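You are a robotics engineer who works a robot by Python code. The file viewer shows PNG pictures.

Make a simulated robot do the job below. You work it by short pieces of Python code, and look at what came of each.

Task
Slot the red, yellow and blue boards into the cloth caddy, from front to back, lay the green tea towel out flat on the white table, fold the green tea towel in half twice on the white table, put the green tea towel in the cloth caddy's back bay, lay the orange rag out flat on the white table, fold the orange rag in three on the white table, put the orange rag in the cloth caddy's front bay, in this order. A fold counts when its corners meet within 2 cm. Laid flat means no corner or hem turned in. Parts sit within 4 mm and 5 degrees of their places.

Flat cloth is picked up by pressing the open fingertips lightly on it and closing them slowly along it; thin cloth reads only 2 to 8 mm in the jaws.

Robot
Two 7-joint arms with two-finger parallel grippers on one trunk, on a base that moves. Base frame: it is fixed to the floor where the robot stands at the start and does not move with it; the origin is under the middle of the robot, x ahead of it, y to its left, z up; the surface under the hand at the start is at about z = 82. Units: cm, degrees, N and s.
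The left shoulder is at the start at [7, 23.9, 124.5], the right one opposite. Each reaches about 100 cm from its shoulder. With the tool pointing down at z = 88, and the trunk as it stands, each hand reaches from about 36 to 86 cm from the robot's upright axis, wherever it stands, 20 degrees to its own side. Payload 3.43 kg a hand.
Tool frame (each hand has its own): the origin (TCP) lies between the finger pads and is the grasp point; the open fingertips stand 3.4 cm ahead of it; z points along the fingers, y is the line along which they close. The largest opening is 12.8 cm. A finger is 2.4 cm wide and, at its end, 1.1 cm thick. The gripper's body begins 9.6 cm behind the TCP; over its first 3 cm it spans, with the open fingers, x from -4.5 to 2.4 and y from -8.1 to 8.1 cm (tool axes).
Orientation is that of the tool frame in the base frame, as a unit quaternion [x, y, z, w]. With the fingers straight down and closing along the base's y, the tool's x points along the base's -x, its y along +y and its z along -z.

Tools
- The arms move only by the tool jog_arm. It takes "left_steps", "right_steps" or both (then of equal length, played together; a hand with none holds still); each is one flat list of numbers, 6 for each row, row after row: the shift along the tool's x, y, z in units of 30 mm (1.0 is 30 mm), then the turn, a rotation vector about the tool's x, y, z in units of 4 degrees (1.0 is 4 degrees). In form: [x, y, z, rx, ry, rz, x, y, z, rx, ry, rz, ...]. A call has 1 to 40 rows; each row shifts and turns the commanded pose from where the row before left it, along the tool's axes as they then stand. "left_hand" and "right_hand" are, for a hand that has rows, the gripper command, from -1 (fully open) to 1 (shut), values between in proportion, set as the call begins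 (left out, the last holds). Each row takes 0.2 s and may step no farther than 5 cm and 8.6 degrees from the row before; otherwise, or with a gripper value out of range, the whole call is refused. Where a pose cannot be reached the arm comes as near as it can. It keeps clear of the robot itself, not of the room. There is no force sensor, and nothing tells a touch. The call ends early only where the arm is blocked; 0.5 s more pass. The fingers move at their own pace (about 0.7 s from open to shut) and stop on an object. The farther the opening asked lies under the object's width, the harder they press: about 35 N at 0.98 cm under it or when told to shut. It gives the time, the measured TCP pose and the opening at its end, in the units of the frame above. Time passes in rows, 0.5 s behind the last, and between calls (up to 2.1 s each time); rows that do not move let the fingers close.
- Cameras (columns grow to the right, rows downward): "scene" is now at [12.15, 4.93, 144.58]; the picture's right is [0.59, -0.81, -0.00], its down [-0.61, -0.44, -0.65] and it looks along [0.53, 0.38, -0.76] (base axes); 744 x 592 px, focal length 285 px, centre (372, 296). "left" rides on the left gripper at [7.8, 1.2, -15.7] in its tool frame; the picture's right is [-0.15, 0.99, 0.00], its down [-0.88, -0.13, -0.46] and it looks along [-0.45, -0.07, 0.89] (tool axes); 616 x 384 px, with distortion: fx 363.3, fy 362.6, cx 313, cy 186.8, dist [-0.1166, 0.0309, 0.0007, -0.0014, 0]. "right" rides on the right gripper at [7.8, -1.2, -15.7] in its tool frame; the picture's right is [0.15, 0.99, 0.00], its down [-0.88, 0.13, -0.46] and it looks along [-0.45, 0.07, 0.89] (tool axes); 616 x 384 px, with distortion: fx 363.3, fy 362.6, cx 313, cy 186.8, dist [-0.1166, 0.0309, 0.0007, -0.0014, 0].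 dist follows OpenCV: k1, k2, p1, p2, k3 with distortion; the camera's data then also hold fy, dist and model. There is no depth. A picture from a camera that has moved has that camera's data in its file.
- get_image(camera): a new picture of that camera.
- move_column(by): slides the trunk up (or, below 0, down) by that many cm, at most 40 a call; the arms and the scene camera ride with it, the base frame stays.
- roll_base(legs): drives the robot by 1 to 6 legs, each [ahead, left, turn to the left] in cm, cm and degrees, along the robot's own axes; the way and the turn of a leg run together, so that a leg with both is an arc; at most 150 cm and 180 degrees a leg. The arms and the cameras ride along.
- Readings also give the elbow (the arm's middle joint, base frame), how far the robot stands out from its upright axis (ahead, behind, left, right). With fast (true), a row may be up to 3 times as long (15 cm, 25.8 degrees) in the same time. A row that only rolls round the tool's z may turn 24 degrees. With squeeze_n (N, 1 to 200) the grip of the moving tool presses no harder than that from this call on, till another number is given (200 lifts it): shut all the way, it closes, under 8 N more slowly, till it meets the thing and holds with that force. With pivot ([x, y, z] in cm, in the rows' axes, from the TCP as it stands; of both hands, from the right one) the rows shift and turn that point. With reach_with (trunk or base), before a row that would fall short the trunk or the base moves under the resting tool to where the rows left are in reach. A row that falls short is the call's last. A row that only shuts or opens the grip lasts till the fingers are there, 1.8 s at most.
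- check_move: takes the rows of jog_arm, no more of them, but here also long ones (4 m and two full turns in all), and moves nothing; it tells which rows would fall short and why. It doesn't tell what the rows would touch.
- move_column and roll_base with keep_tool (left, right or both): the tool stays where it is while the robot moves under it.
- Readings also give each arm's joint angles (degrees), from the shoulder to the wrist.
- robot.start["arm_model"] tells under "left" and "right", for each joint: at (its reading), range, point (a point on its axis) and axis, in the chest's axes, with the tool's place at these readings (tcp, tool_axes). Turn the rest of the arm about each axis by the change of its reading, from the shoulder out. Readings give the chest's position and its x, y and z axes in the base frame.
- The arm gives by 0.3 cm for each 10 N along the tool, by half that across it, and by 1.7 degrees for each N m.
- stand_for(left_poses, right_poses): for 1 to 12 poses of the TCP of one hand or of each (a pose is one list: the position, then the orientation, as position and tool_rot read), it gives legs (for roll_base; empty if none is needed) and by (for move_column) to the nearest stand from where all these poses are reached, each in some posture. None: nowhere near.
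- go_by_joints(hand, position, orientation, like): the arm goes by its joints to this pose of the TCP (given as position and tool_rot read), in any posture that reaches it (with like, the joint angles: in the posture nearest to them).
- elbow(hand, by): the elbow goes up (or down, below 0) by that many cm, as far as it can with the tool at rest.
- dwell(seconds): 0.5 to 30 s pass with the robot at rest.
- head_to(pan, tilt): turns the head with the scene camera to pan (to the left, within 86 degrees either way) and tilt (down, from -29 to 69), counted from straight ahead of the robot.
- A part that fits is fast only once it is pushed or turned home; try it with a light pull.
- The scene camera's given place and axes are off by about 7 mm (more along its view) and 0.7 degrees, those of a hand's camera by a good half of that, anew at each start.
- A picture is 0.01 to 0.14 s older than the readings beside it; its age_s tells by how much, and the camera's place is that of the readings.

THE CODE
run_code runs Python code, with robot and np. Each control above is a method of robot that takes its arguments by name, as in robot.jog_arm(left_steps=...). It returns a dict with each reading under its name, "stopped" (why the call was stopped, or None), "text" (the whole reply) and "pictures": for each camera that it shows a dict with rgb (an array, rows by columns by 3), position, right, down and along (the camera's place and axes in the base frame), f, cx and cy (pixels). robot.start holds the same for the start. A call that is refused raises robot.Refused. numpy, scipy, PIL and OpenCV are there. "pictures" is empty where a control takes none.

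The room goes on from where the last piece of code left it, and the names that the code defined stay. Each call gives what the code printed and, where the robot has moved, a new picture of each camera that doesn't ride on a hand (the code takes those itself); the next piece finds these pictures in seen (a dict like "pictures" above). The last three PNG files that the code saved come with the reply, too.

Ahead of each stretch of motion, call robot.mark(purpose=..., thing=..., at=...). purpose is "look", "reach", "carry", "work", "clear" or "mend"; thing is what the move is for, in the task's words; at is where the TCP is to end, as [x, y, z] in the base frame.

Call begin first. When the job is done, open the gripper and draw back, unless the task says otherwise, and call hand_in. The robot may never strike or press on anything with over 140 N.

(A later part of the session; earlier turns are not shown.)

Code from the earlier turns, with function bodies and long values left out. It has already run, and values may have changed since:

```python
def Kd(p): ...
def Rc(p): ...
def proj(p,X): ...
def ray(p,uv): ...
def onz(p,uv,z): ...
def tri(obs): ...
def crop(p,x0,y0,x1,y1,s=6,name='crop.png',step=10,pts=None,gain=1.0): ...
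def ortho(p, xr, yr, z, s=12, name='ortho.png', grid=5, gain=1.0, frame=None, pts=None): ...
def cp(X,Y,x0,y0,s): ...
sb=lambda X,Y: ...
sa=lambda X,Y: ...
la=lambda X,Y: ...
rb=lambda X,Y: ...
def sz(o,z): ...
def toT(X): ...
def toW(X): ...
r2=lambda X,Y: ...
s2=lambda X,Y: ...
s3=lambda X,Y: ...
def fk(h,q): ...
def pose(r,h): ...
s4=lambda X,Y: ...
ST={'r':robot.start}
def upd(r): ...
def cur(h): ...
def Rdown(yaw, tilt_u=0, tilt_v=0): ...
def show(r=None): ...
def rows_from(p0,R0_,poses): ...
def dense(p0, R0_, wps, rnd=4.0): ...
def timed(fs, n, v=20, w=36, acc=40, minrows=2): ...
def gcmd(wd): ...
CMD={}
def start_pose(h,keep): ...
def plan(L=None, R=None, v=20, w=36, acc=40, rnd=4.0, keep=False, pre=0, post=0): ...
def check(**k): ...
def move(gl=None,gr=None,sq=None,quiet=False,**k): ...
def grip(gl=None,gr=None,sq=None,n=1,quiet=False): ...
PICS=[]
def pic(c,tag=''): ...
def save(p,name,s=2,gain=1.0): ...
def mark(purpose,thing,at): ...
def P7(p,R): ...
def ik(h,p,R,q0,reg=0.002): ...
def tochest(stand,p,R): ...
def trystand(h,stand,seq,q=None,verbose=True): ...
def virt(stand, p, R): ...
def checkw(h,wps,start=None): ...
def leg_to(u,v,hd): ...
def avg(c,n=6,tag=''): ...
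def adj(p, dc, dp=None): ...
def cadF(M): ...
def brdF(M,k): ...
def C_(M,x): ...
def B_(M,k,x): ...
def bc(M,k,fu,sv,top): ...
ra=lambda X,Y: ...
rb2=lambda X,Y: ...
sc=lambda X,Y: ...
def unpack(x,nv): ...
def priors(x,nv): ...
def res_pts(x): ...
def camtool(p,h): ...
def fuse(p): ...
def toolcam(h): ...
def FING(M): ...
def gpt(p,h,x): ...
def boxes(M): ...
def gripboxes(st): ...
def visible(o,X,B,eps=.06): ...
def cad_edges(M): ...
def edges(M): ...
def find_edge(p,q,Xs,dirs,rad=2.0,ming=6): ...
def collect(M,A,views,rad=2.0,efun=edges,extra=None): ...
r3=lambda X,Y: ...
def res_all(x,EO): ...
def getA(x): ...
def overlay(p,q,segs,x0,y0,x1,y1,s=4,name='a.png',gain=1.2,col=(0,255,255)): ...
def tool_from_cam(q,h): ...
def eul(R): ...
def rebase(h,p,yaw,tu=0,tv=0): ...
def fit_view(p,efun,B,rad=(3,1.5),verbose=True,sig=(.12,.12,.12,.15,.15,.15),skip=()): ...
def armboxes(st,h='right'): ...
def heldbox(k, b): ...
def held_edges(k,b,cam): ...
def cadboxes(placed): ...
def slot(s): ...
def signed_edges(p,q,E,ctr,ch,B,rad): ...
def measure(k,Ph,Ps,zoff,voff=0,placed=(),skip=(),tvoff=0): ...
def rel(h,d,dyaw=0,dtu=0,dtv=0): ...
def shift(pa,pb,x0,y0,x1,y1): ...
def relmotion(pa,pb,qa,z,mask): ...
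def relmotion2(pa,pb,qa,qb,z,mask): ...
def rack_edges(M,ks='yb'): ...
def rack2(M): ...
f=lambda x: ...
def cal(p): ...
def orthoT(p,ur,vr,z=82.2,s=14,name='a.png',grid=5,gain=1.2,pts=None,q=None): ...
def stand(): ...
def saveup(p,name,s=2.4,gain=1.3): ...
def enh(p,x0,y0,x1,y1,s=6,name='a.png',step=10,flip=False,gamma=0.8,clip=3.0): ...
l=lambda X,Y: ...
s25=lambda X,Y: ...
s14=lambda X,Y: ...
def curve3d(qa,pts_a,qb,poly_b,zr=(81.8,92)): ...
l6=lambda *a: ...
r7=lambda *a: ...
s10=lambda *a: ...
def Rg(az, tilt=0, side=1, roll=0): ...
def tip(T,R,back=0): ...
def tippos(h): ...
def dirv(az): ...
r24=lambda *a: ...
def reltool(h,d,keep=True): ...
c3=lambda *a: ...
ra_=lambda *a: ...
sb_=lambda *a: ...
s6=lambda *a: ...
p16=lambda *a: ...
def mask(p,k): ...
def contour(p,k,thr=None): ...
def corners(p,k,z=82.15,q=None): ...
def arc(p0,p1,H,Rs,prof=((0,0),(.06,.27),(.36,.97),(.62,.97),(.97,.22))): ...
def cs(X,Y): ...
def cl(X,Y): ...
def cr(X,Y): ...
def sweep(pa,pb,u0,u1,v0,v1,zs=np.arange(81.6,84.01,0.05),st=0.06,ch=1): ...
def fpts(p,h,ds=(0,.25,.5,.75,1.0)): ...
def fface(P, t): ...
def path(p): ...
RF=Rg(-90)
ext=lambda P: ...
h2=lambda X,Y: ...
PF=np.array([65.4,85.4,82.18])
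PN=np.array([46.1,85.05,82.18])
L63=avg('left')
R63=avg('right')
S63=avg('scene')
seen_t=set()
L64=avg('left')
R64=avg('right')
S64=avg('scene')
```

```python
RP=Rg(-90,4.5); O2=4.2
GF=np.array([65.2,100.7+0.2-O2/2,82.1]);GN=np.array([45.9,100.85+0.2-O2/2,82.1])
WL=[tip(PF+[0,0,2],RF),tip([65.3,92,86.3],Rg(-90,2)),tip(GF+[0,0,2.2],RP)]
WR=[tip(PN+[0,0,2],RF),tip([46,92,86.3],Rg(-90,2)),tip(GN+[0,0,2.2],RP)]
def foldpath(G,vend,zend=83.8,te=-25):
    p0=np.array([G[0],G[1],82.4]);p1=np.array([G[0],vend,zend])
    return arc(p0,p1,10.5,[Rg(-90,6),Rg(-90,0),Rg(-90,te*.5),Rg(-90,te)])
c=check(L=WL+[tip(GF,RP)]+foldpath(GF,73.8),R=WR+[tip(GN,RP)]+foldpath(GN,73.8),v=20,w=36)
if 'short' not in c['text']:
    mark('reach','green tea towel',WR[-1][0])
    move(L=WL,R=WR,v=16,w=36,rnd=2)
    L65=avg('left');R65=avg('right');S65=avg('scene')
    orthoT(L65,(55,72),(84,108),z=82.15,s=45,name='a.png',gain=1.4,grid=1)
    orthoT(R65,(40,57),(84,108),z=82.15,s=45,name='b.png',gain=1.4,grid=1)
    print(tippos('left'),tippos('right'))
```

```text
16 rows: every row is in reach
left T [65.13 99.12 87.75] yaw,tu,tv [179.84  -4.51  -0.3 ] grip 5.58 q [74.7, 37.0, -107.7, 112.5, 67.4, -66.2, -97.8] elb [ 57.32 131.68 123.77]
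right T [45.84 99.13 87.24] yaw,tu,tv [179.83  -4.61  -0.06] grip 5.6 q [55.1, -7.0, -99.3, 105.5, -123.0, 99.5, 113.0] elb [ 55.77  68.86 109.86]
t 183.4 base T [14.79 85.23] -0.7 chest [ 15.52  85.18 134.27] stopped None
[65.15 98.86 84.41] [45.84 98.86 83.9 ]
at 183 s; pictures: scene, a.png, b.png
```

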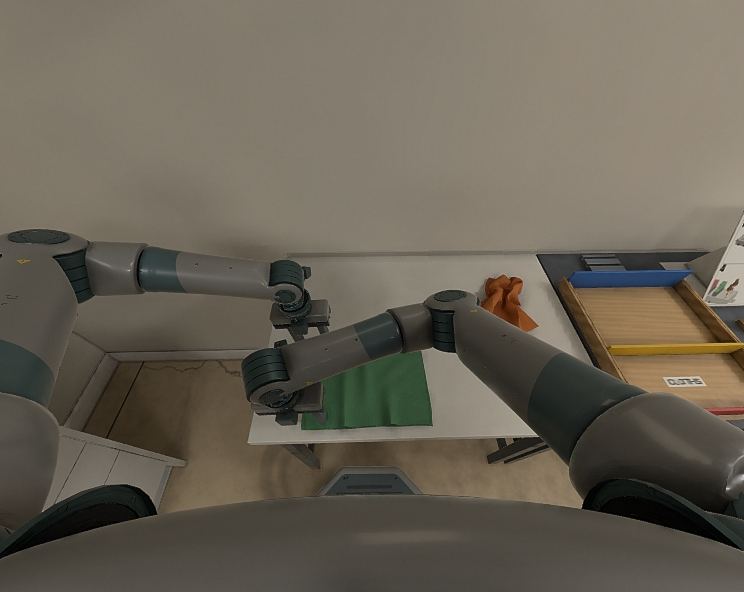

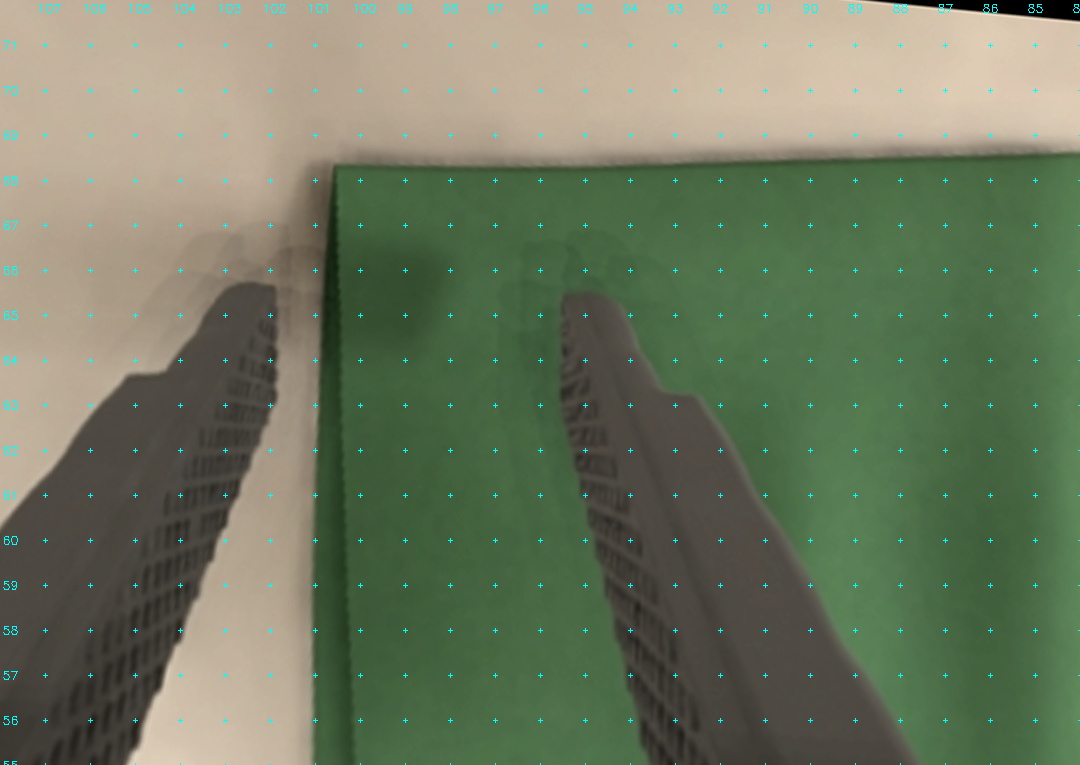

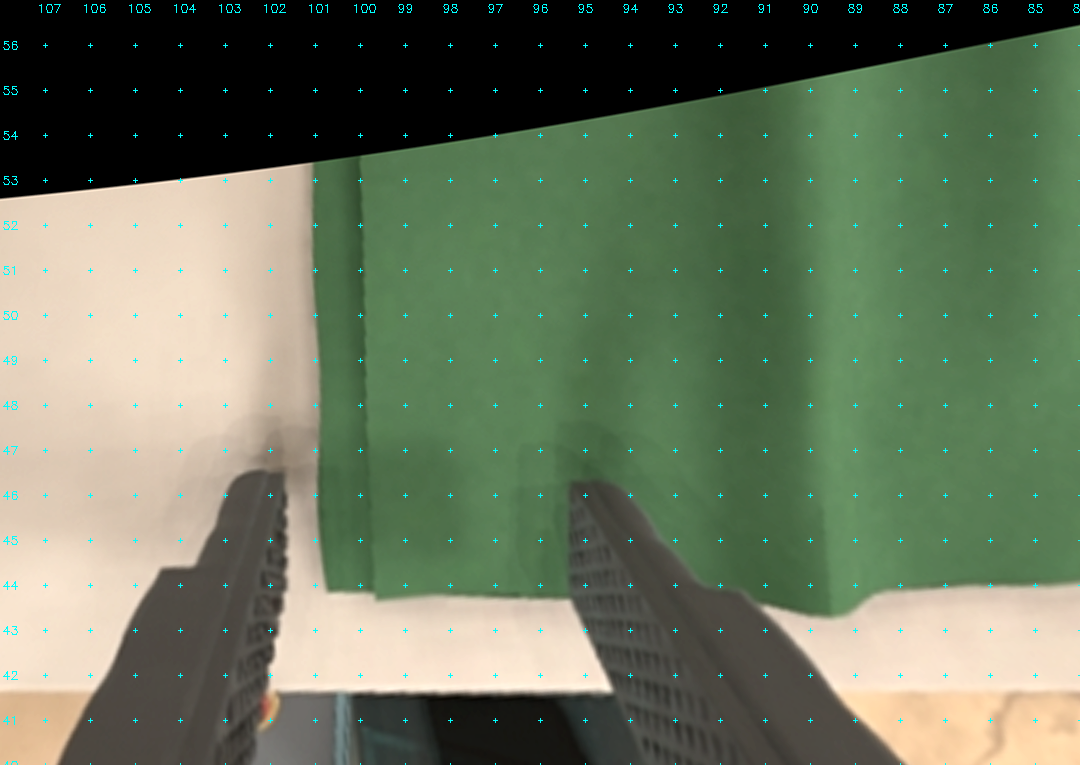

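```python
print(toT(CMD['right'][0]),toT(CMD['left'][0]))
print(ST['r']['text'])
r_=robot.get_image(camera='scene');print(r_['text'][:1500])
```

```text
[45.9  99.21 87.64] [65.2  99.06 87.64]
t: 183.4
left_position: [47.5, 108.68, 87.75]
left_tool_rot: [0.996, 0.083, 0.006, 0.039]
left_grip_width: 5.58
left_joint angles: [74.7, 37.0, -107.7, 112.5, 67.4, -66.2, -97.8]
left_elbow: [34.31, 139.45, 123.77]
right_position: [28.48, 105.44, 87.24]
right_tool_rot: [0.996, 0.083, 0.004, 0.04]
right_grip_width: 5.6
right_joint angles: [55.1, -7.0, -99.3, 105.5, -123.0, 99.5, 113.0]
right_elbow: [43.37, 77.27, 109.86]
left joints allow a turn about the tool's z of: [90.0, -300.0]
right joints allow a turn about the tool's z of: [70.0, -300.0]
trunk travel left (down, up): [-82.2, 11.8]
robot x, y, heading: [0.22, 86.5, 9.0]
stands out: [59.8, 29.9, 55.2, 30.4]
chest position: [0.95, 86.58, 134.27]
chest axes: [[0.9886, 0.1504, -0.0036], [-0.1504, 0.9886, -0.0016], [0.0034, 0.0021, 1.0]]
head pan, tilt: [-0.1, 52.0]
taken
at 183 s; pictures: none, as the robot has not moved
```

```python
GF=np.array([65.2,98.9,82.0]);GN=np.array([45.8,99.0,82.1])
mark('reach','green tea towel',tip(GN,RP)[0])
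move(L=[tip(GF+[0,0,1],RP),tip(GF,RP)],R=[tip(GN+[0,0,1],RP),tip(GN,RP)],gl=O2,gr=O2,v=4,acc=15,rnd=.5,pre=1,quiet=True)
print(tippos('left'),tippos('right'))
L66=avg('left');R66=avg('right')
enh(L66,230,80,420,200,s=6,name='a.png');enh(R66,230,90,420,210,s=6,name='b.png')
show()
```

```text
[65.23 99.12 82.24] [45.74 99.17 82.35]
left T [65.23 99.34 85.58] yaw,tu,tv [-179.72   -3.79    0.08] grip 4.29 q [72.9, 35.9, -108.3, 109.5, 66.6, -65.5, -98.4] elb [ 57.46 131.36 122.71]
right T [45.74 99.41 85.69] yaw,tu,tv [179.94  -4.24   0.13] grip 4.27 q [54.0, -6.9, -100.3, 103.6, -124.3, 97.6, 111.8] elb [ 55.46  68.62 108.98]
t 186.0 base T [14.79 85.24] -0.7 chest [ 15.19  85.26 134.09] stopped None
at 186 s; pictures: scene, a.png, b.png
```

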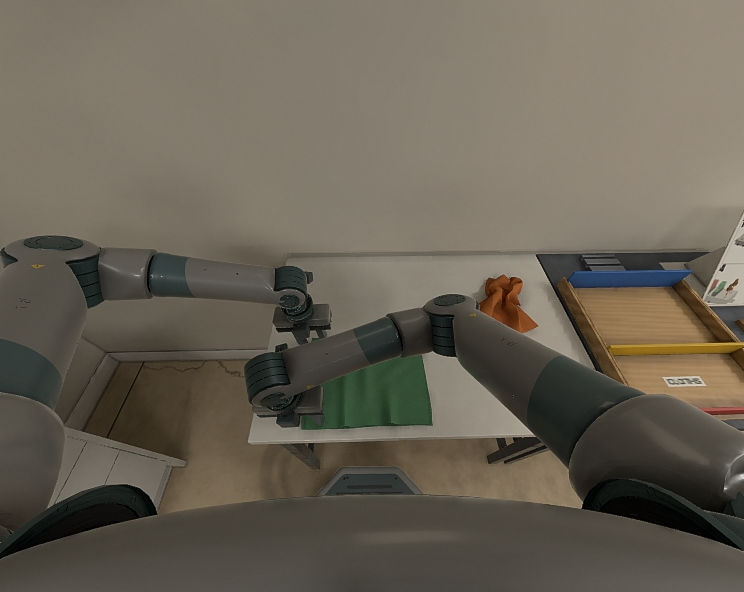

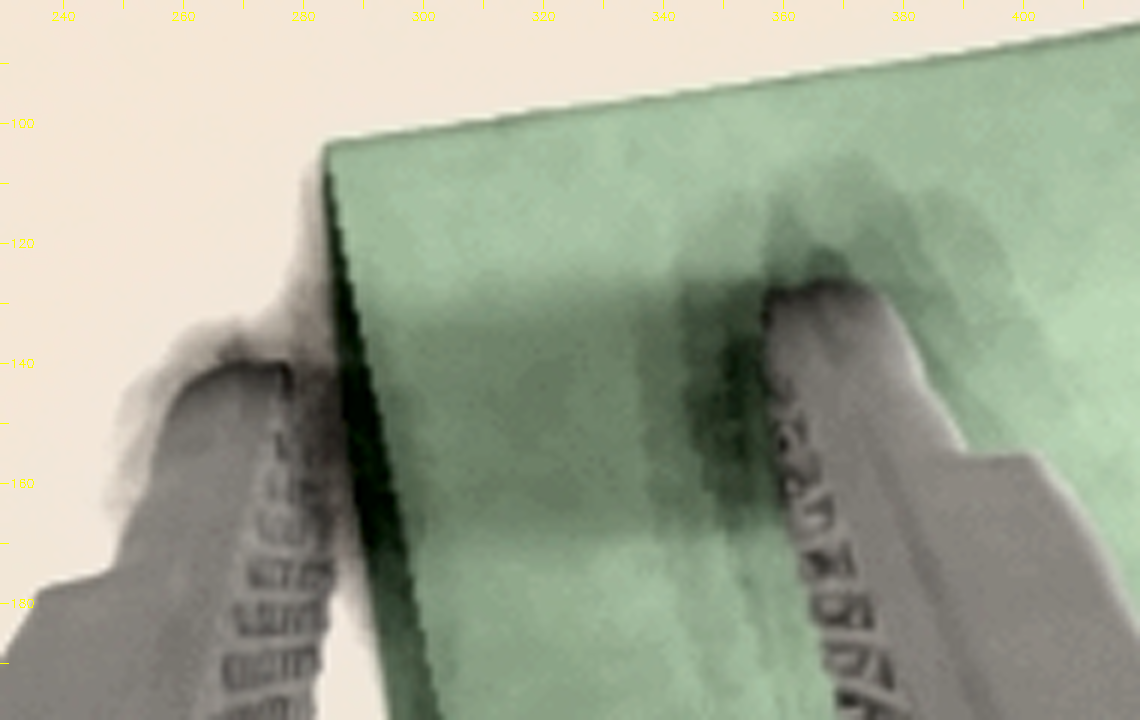

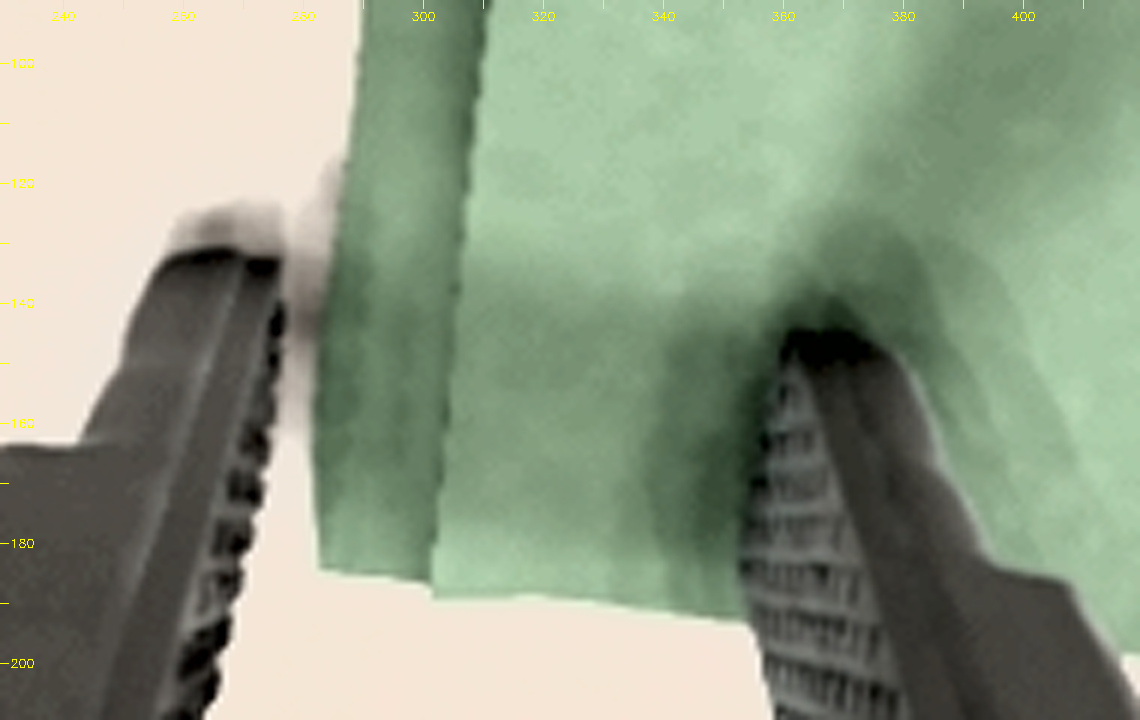

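```python
RP2=Rg(-90,3.0)
GF2=GF+[0,-0.3,-0.04];GN2=GN+[0,-0.25,-0.04]
mark('work','green tea towel',tip(GN2,RP2)[0])
move(L=[tip(GF2,RP2)],R=[tip(GN2,RP2)],v=3,w=6,keep=True,quiet=True);show()
RP3=Rg(-90,3.8)
move(L=[tip(GF2+[0,-.6,0],RP3)],R=[tip(GN2+[0,-.6,0],RP3)],gl=0,gr=0,sq=6,v=0.45,w=5,keep=True)
L67=avg('left');R67=avg('right')
enh(L67,230,80,420,200,s=6,name='a.png');enh(R67,230,90,420,210,s=6,name='b.png')
print(tippos('left'),tippos('right'))
```

```text
left T [65.25 99.27 85.45] yaw,tu,tv [-179.49   -2.18    0.06] grip 4.29 q [73.1, 34.9, -108.6, 109.4, 66.4, -67.0, -97.3] elb [ 57.94 130.56 122.54]
right T [45.77 99.08 85.59] yaw,tu,tv [-179.94   -3.01   -0.21] grip 4.29 q [54.0, -5.8, -100.3, 105.2, -125.3, 96.8, 112.1] elb [ 55.67  67.76 108.91]
t 186.8 base T [14.8  85.23] -0.7 chest [ 15.41  85.27 134.26] stopped None
left T [65.19 98.41 85.56] yaw,tu,tv [-179.72   -3.66    0.19] grip 2.02 q [72.8, 34.7, -108.0, 109.1, 66.7, -65.8, -97.9] elb [ 57.81 130.24 122.37]
right T [45.78 98.54 85.62] yaw,tu,tv [179.94  -3.68  -0.03] grip 1.48 q [54.0, -5.6, -100.3, 105.4, -124.9, 97.3, 112.1] elb [ 55.61  67.4  109.07]
t 188.9 base T [14.79 85.23] -0.8 chest [ 15.39  85.24 134.27] stopped None
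[65.18 98.2  82.22] [45.78 98.32 82.28]
at 190 s; pictures: scene, a.png, b.png
```

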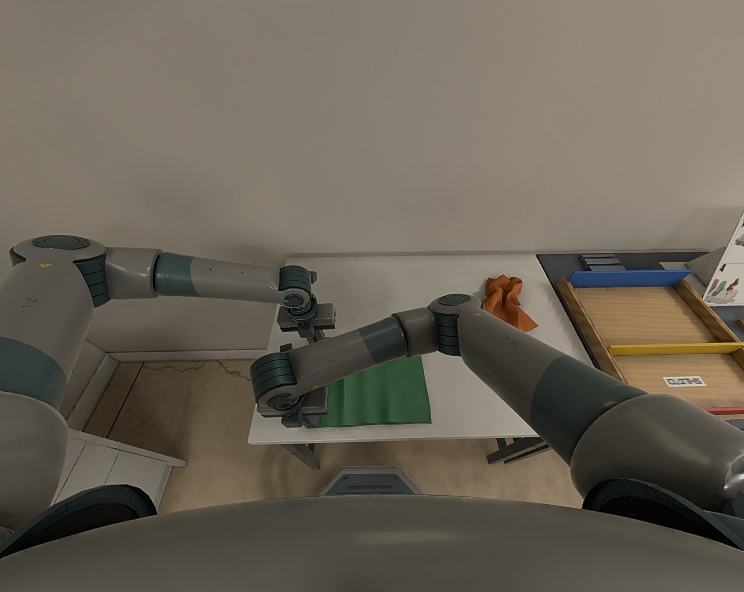

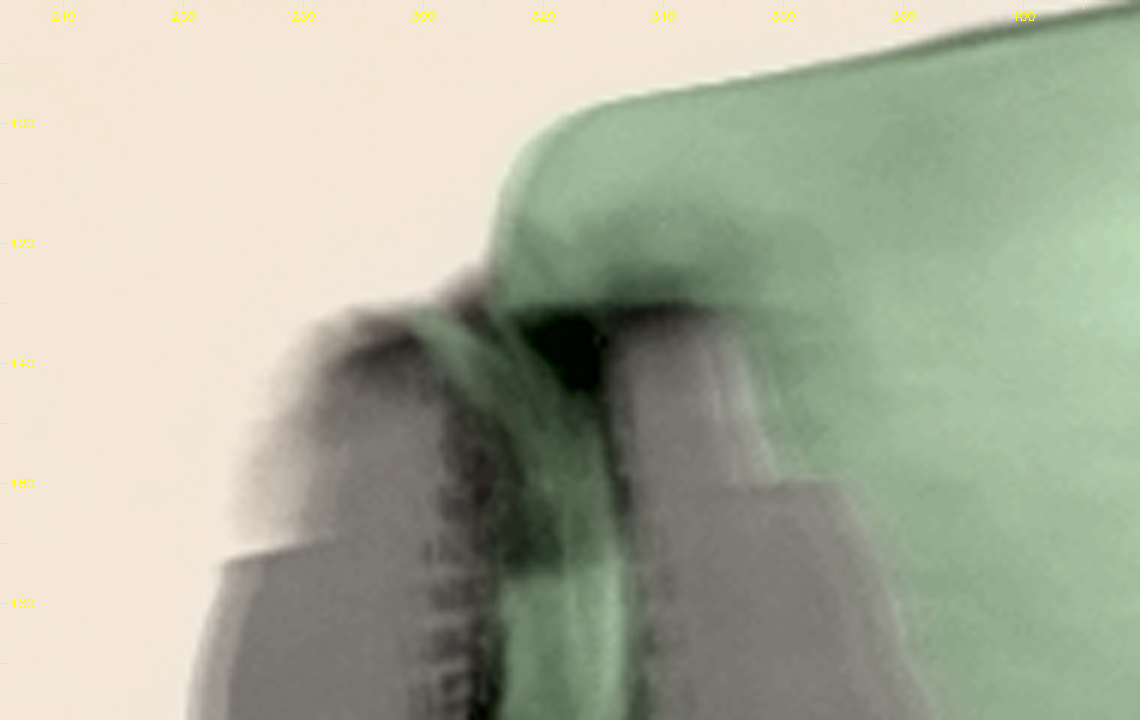

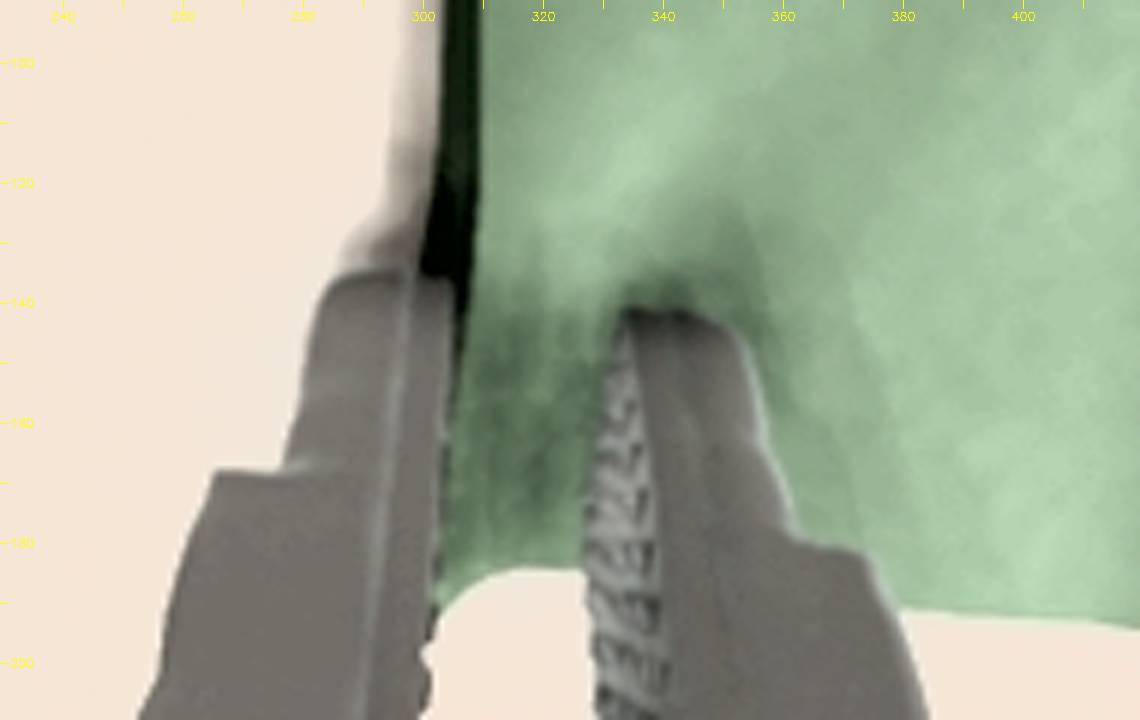

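```python
L68=avg('left',4);R68=avg('right',4);S68=avg('scene',4)
save(L68,'a.png',2,1.3);save(R68,'b.png',2,1.3)
enh(S68,280,295,440,440,s=7,name='c.png')
```

```text
at 190 s; pictures: a.png, b.png, c.png
```

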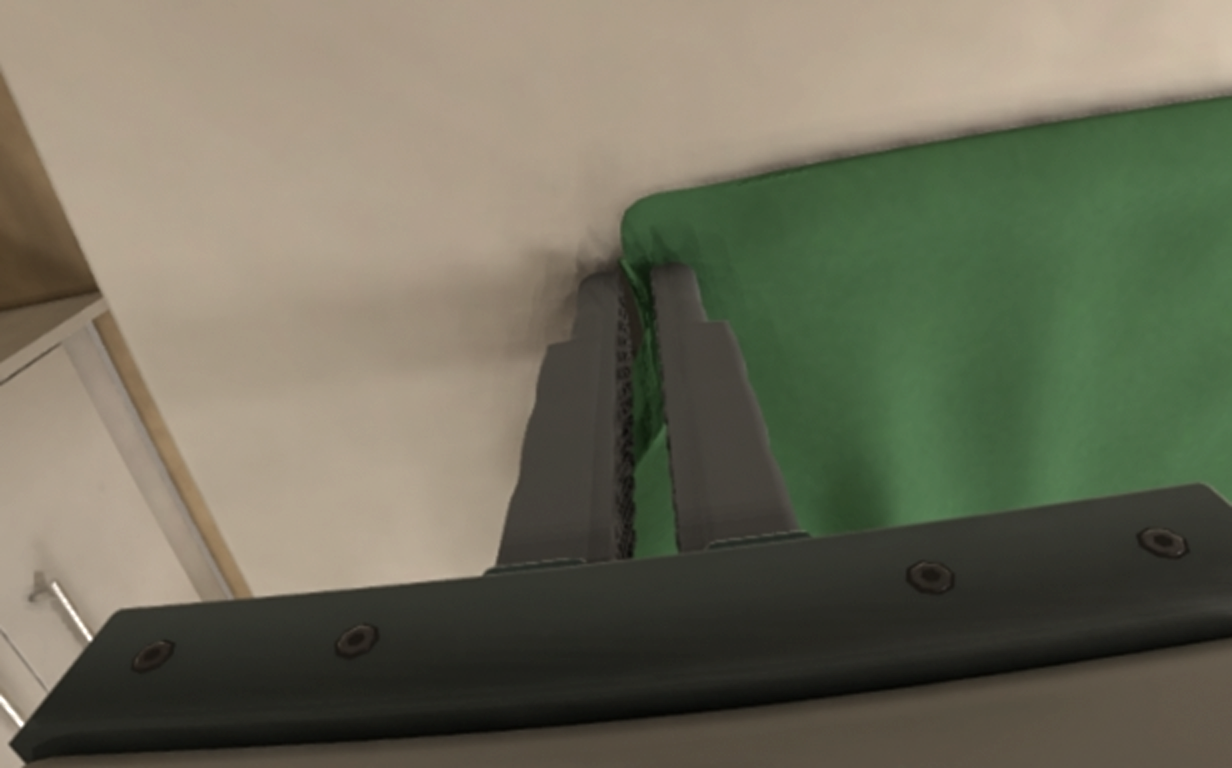

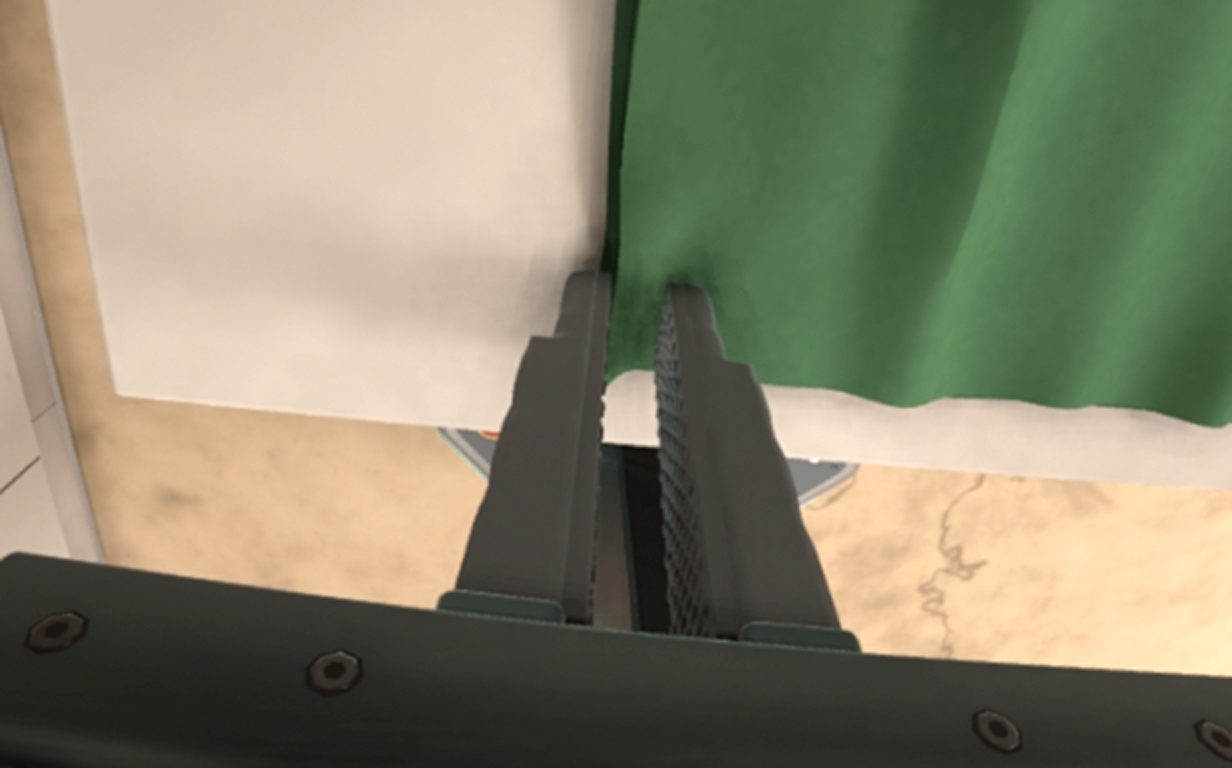

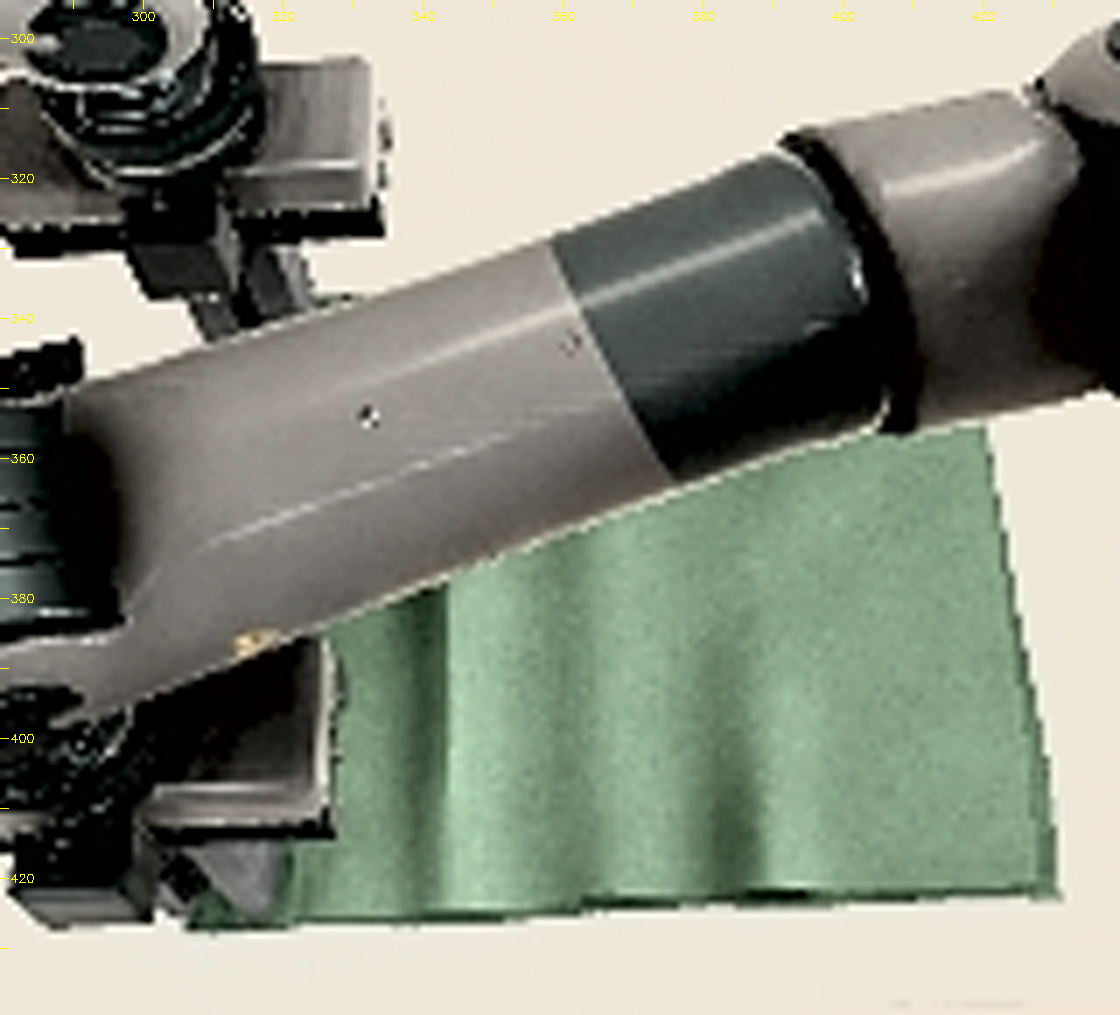

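```python
enh(R68,270,60,400,215,s=7,name='a.png',gamma=0.55)
grip(gl=0,gr=0,sq=14)
grip(gl=0,gr=0,sq=200)
L69=avg('left',4);R69=avg('right',4);S69=avg('scene',4)
enh(R69,270,60,400,215,s=7,name='b.png',gamma=0.55)
crop(S69,290,400,350,440,s=18,name='c.png',gain=1.8,step=5)
```

```text
left T [65.33 98.16 85.71] yaw,tu,tv [179.83  -4.14   0.01] grip 0.38 q [72.7, 34.8, -107.9, 109.2, 66.5, -65.5, -98.2] elb [ 57.86 130.01 122.55]
right T [45.73 98.54 85.8 ] yaw,tu,tv [179.95  -4.04  -0.12] grip 1.13 q [54.1, -5.7, -100.3, 105.4, -124.7, 97.7, 112.2] elb [ 55.84  67.77 108.9 ]
t 190.7 base T [14.79 85.24] -0.7 chest [ 15.33  85.08 134.19] stopped None
left T [65.33 98.16 85.71] yaw,tu,tv [179.83  -4.14   0.01] grip 0.38 q [72.7, 34.8, -107.9, 109.2, 66.5, -65.5, -98.2] elb [ 57.86 130.01 122.55]
right T [45.7  98.59 85.75] yaw,tu,tv [-179.83   -4.03   -0.12] grip 0.19 q [54.1, -5.9, -100.4, 105.1, -124.6, 97.8, 112.2] elb [ 55.52  68.08 108.98]
t 191.4 base T [14.79 85.23] -0.7 chest [ 15.34  85.08 134.18] stopped None
at 192 s; pictures: scene, a.png, b.png, c.png
```

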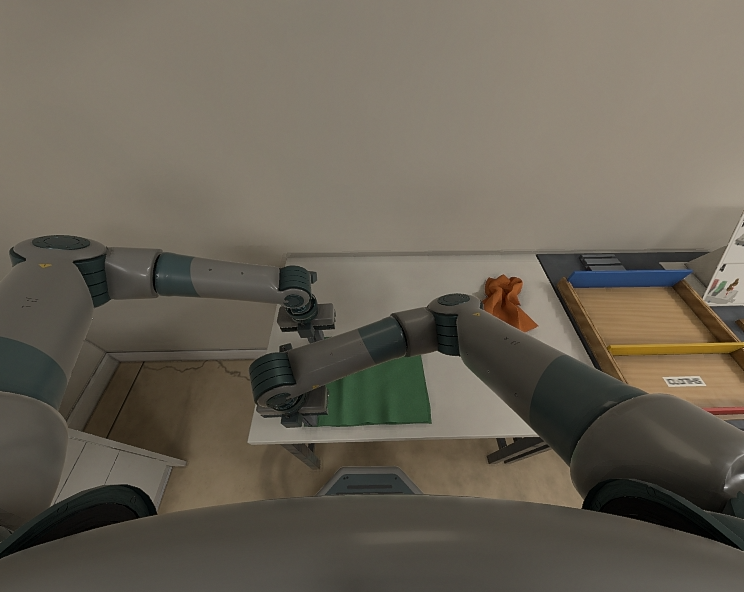

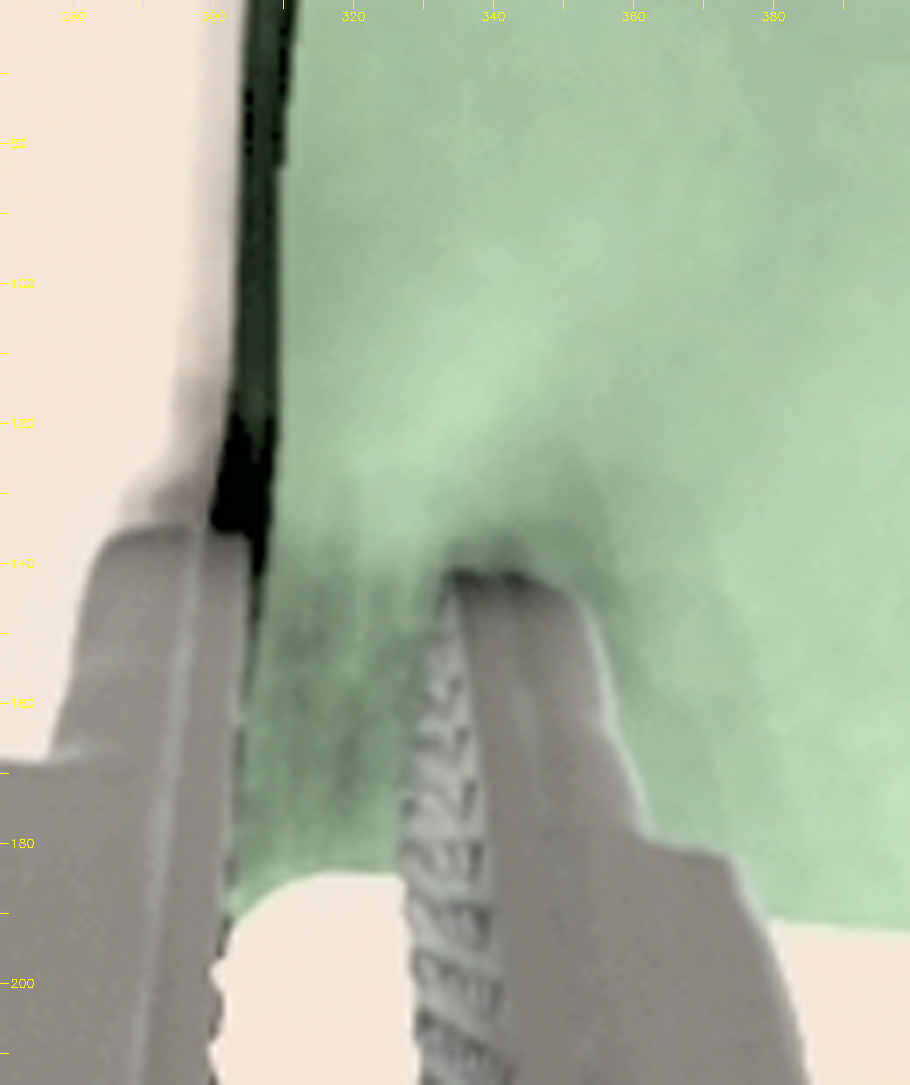

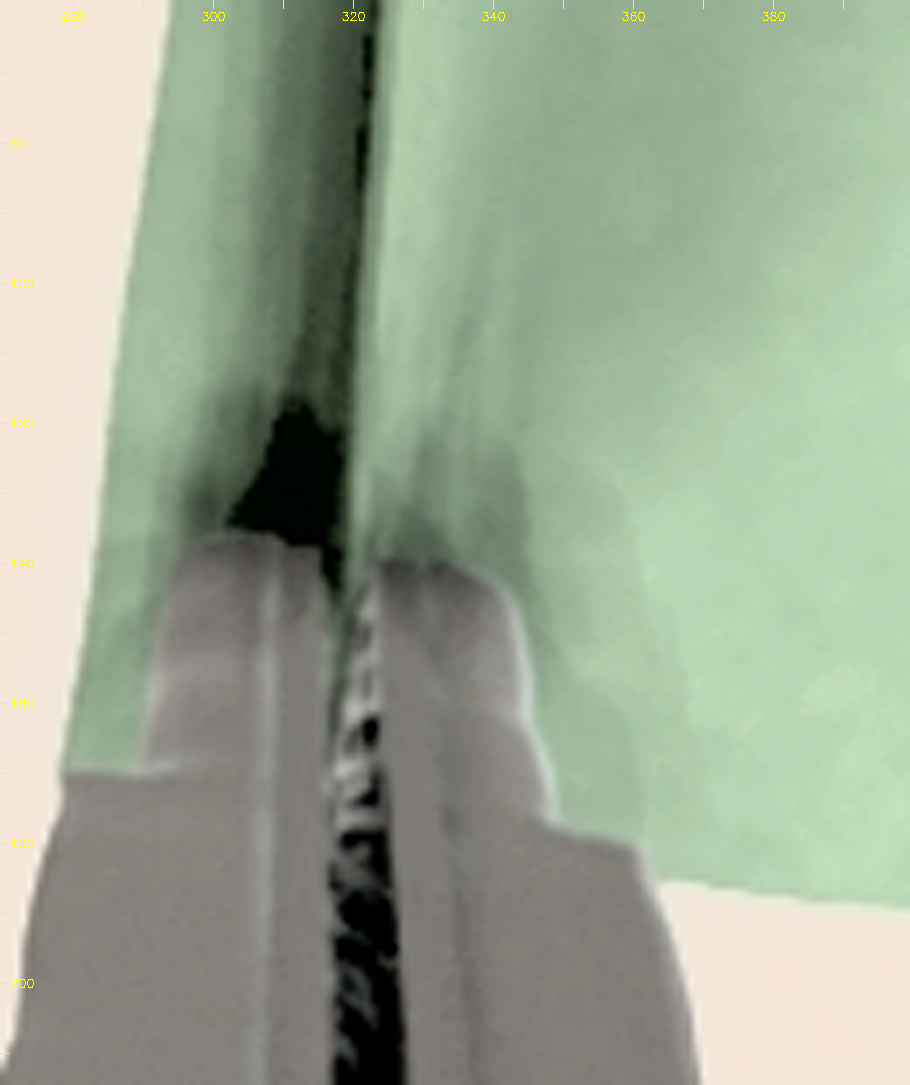

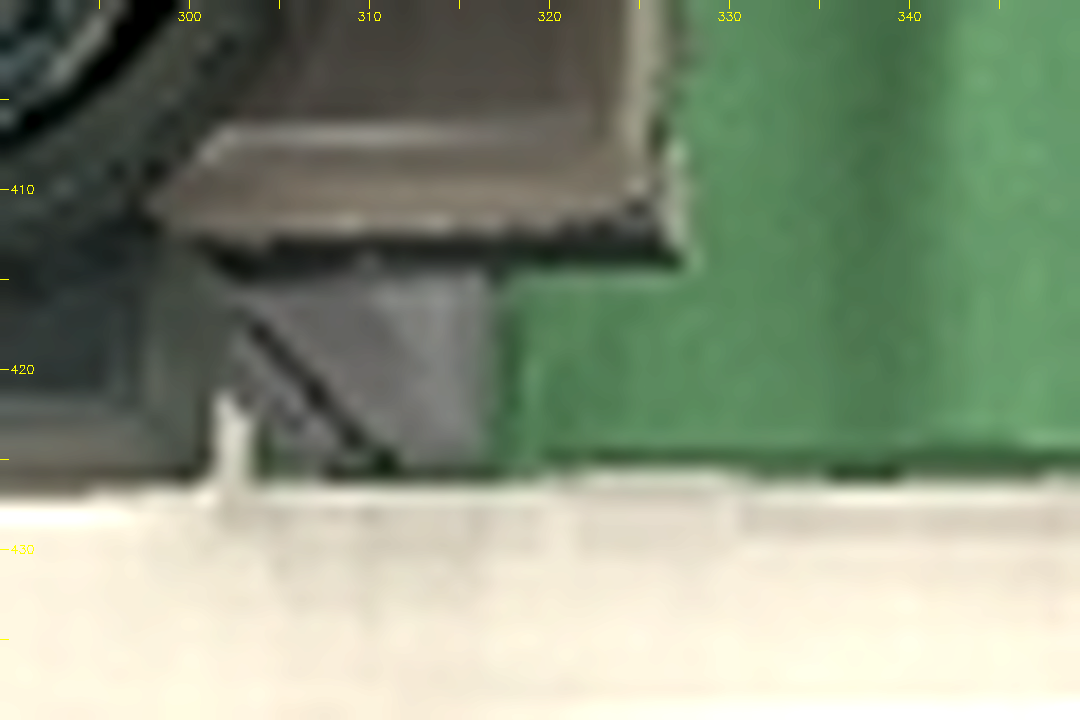

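```python
orthoT(R69,(40,55),(78,106),z=82.15,s=42,name='a.png',gain=1.4,grid=1)
orthoT(L69,(55,72),(80,106),z=82.2,s=42,name='b.png',gain=1.4,grid=1)
orthoT(S69,(40,62),(66,104),z=82.2,s=30,name='c.png',gain=1.6,grid=5)
```

```text
at 192 s; pictures: a.png, b.png, c.png
```

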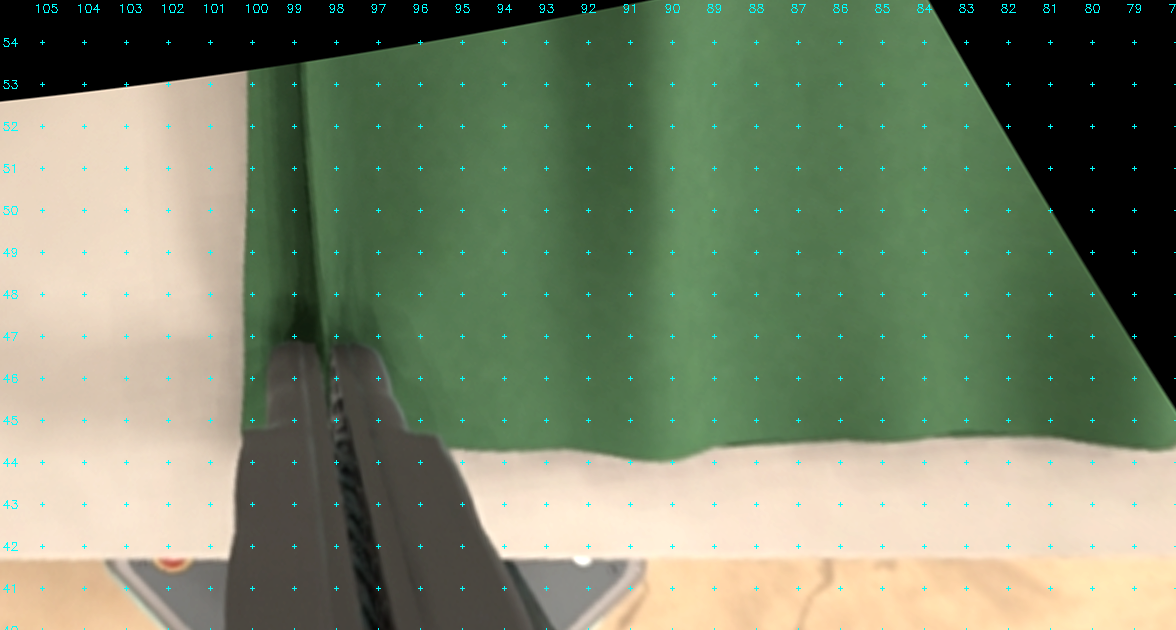

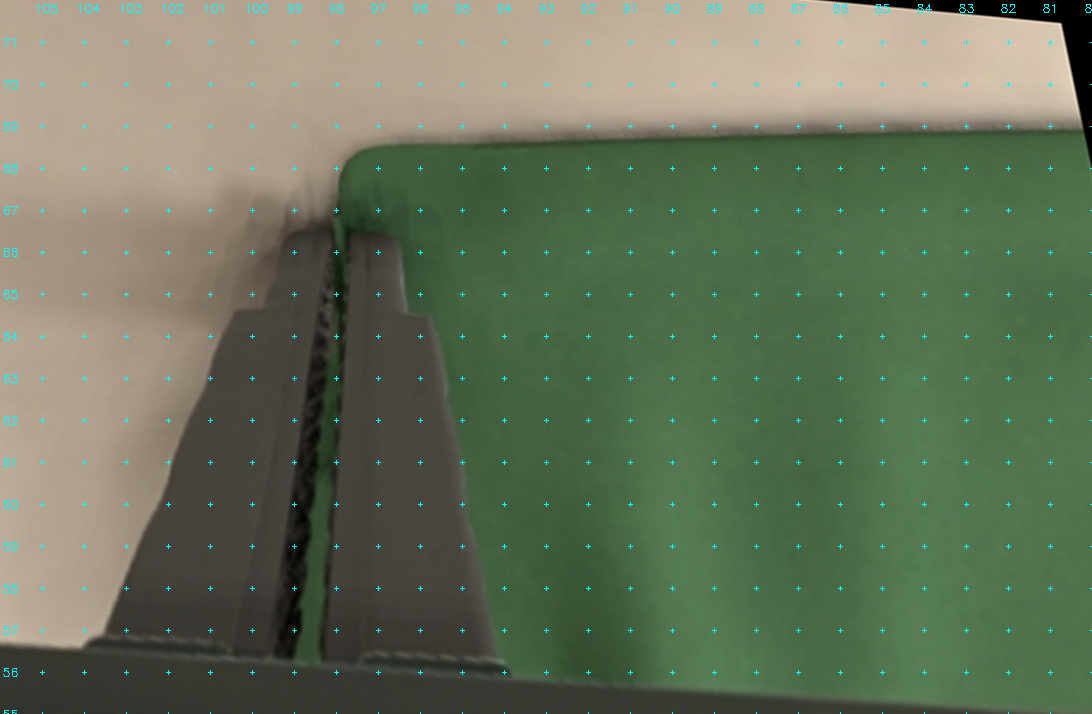

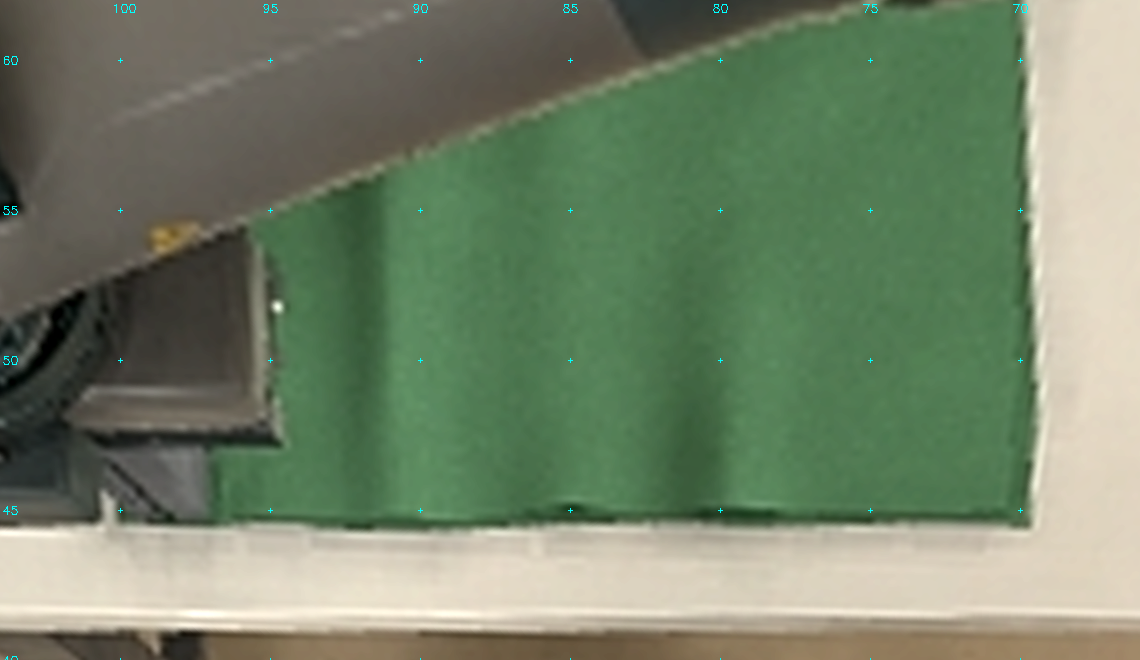

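```python
mark('mend','green tea towel',[46.2,98.1,85.5])
move(R=[rel('right',[0,0.1,0.9]),rel('right',[0.1,0.9,1.05])],v=4,keep=True,rnd=.3,quiet=True)
print(tippos('right'))
RP4=Rg(-90,2.3)
GN=np.array([46.2,98.05,81.72])
move(R=[tip(GN+[0,0.1,1.35],RP4),tip(GN,RP4)],gr=4.8,v=4,w=8,acc=15,rnd=.3,pre=1)
print(tippos('right'))
R70=avg('right',4)
enh(R70,230,80,420,210,s=6,name='a.png',gamma=.6)
```

```text
[45.84 99.27 83.25]
left T [65.31 98.17 85.71] yaw,tu,tv [179.83  -4.03   0.  ] grip 0.38 q [72.7, 34.8, -107.9, 109.1, 66.5, -65.5, -98.3] elb [ 57.86 130.01 122.55]
right T [46.17 98.06 85.63] yaw,tu,tv [-179.94   -1.15   -0.02] grip 4.71 q [53.9, -3.5, -99.8, 107.2, -126.1, 95.5, 111.5] elb [ 55.92  66.15 108.32]
t 195.2 base T [14.79 85.23] -0.7 chest [ 15.36  85.14 134.2 ] stopped None
[46.17 98.   82.28]
at 195 s; pictures: scene, a.png
```

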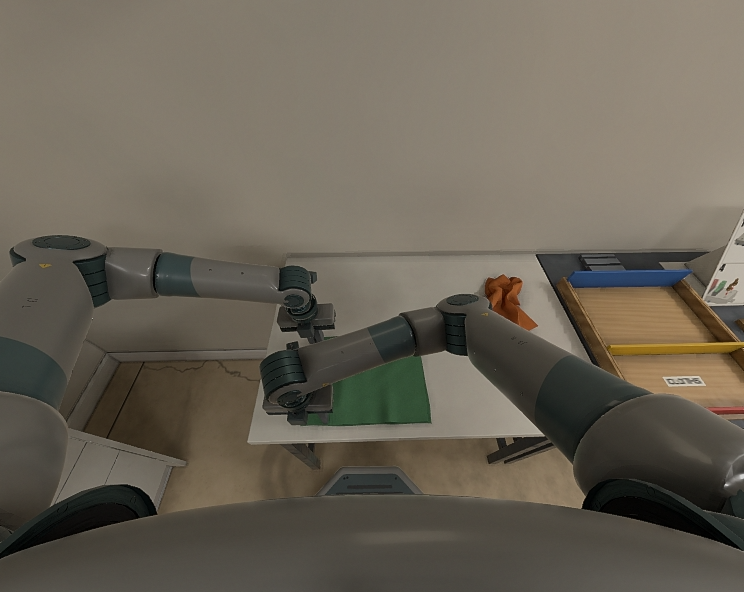

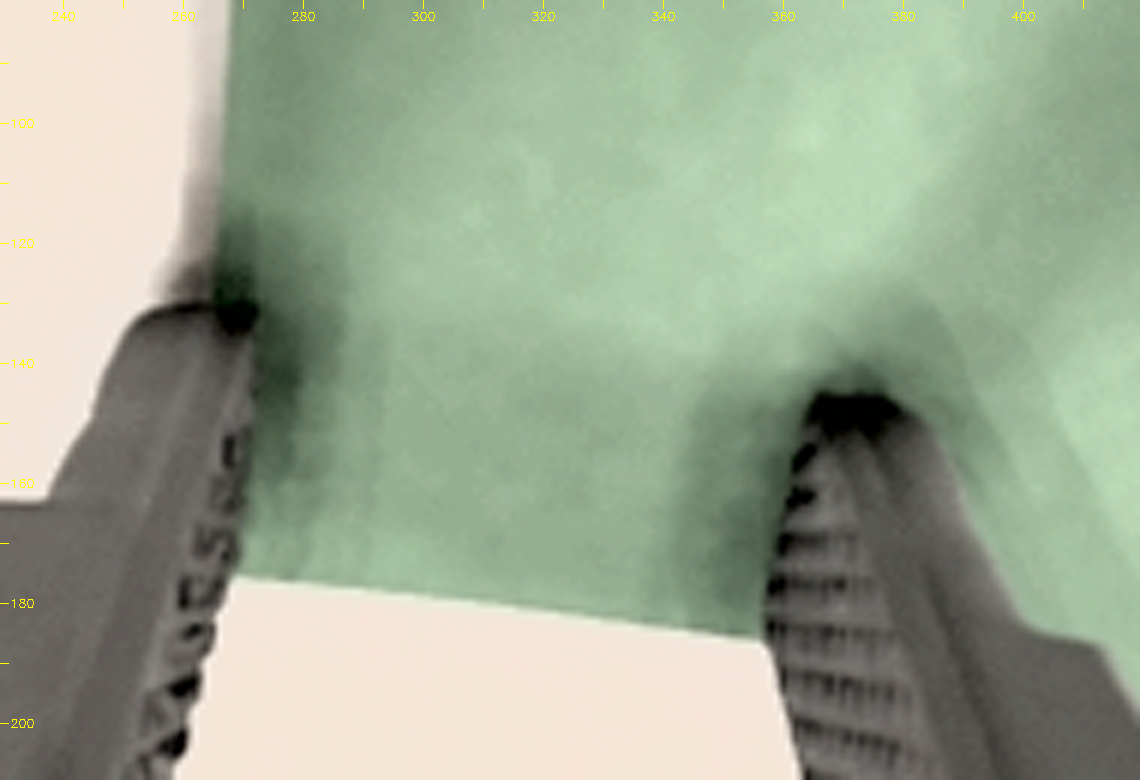

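```python
RP4=Rg(-90,2.5)
move(R=[tip(GN+[0,0,1.15],RP4)],v=5,keep=True,quiet=True)
GN=np.array([46.3,98.4,81.72])
move(R=[tip(GN+[0,0,1.1],RP4),tip(GN,RP4)],gr=5.3,v=4,w=8,acc=15,rnd=.3,keep=True)
R71=avg('right',3)
enh(R71,230,80,420,210,s=6,name='a.png',gamma=.6)
print(tippos('right'))
```

```text
left T [65.31 98.17 85.71] yaw,tu,tv [179.83  -4.03   0.  ] grip 0.38 q [72.7, 34.8, -107.9, 109.1, 66.5, -65.5, -98.2] elb [ 57.86 130.01 122.55]
right T [46.31 98.6  85.64] yaw,tu,tv [-179.83   -1.84    0.04] grip 5.23 q [54.0, -4.2, -99.7, 106.0, -125.6, 95.9, 110.9] elb [ 55.8   66.88 108.86]
t 197.4 base T [14.79 85.23] -0.7 chest [ 15.42  85.13 134.27] stopped None
[46.31 98.49 82.29]
at 197 s; pictures: scene, a.png
```

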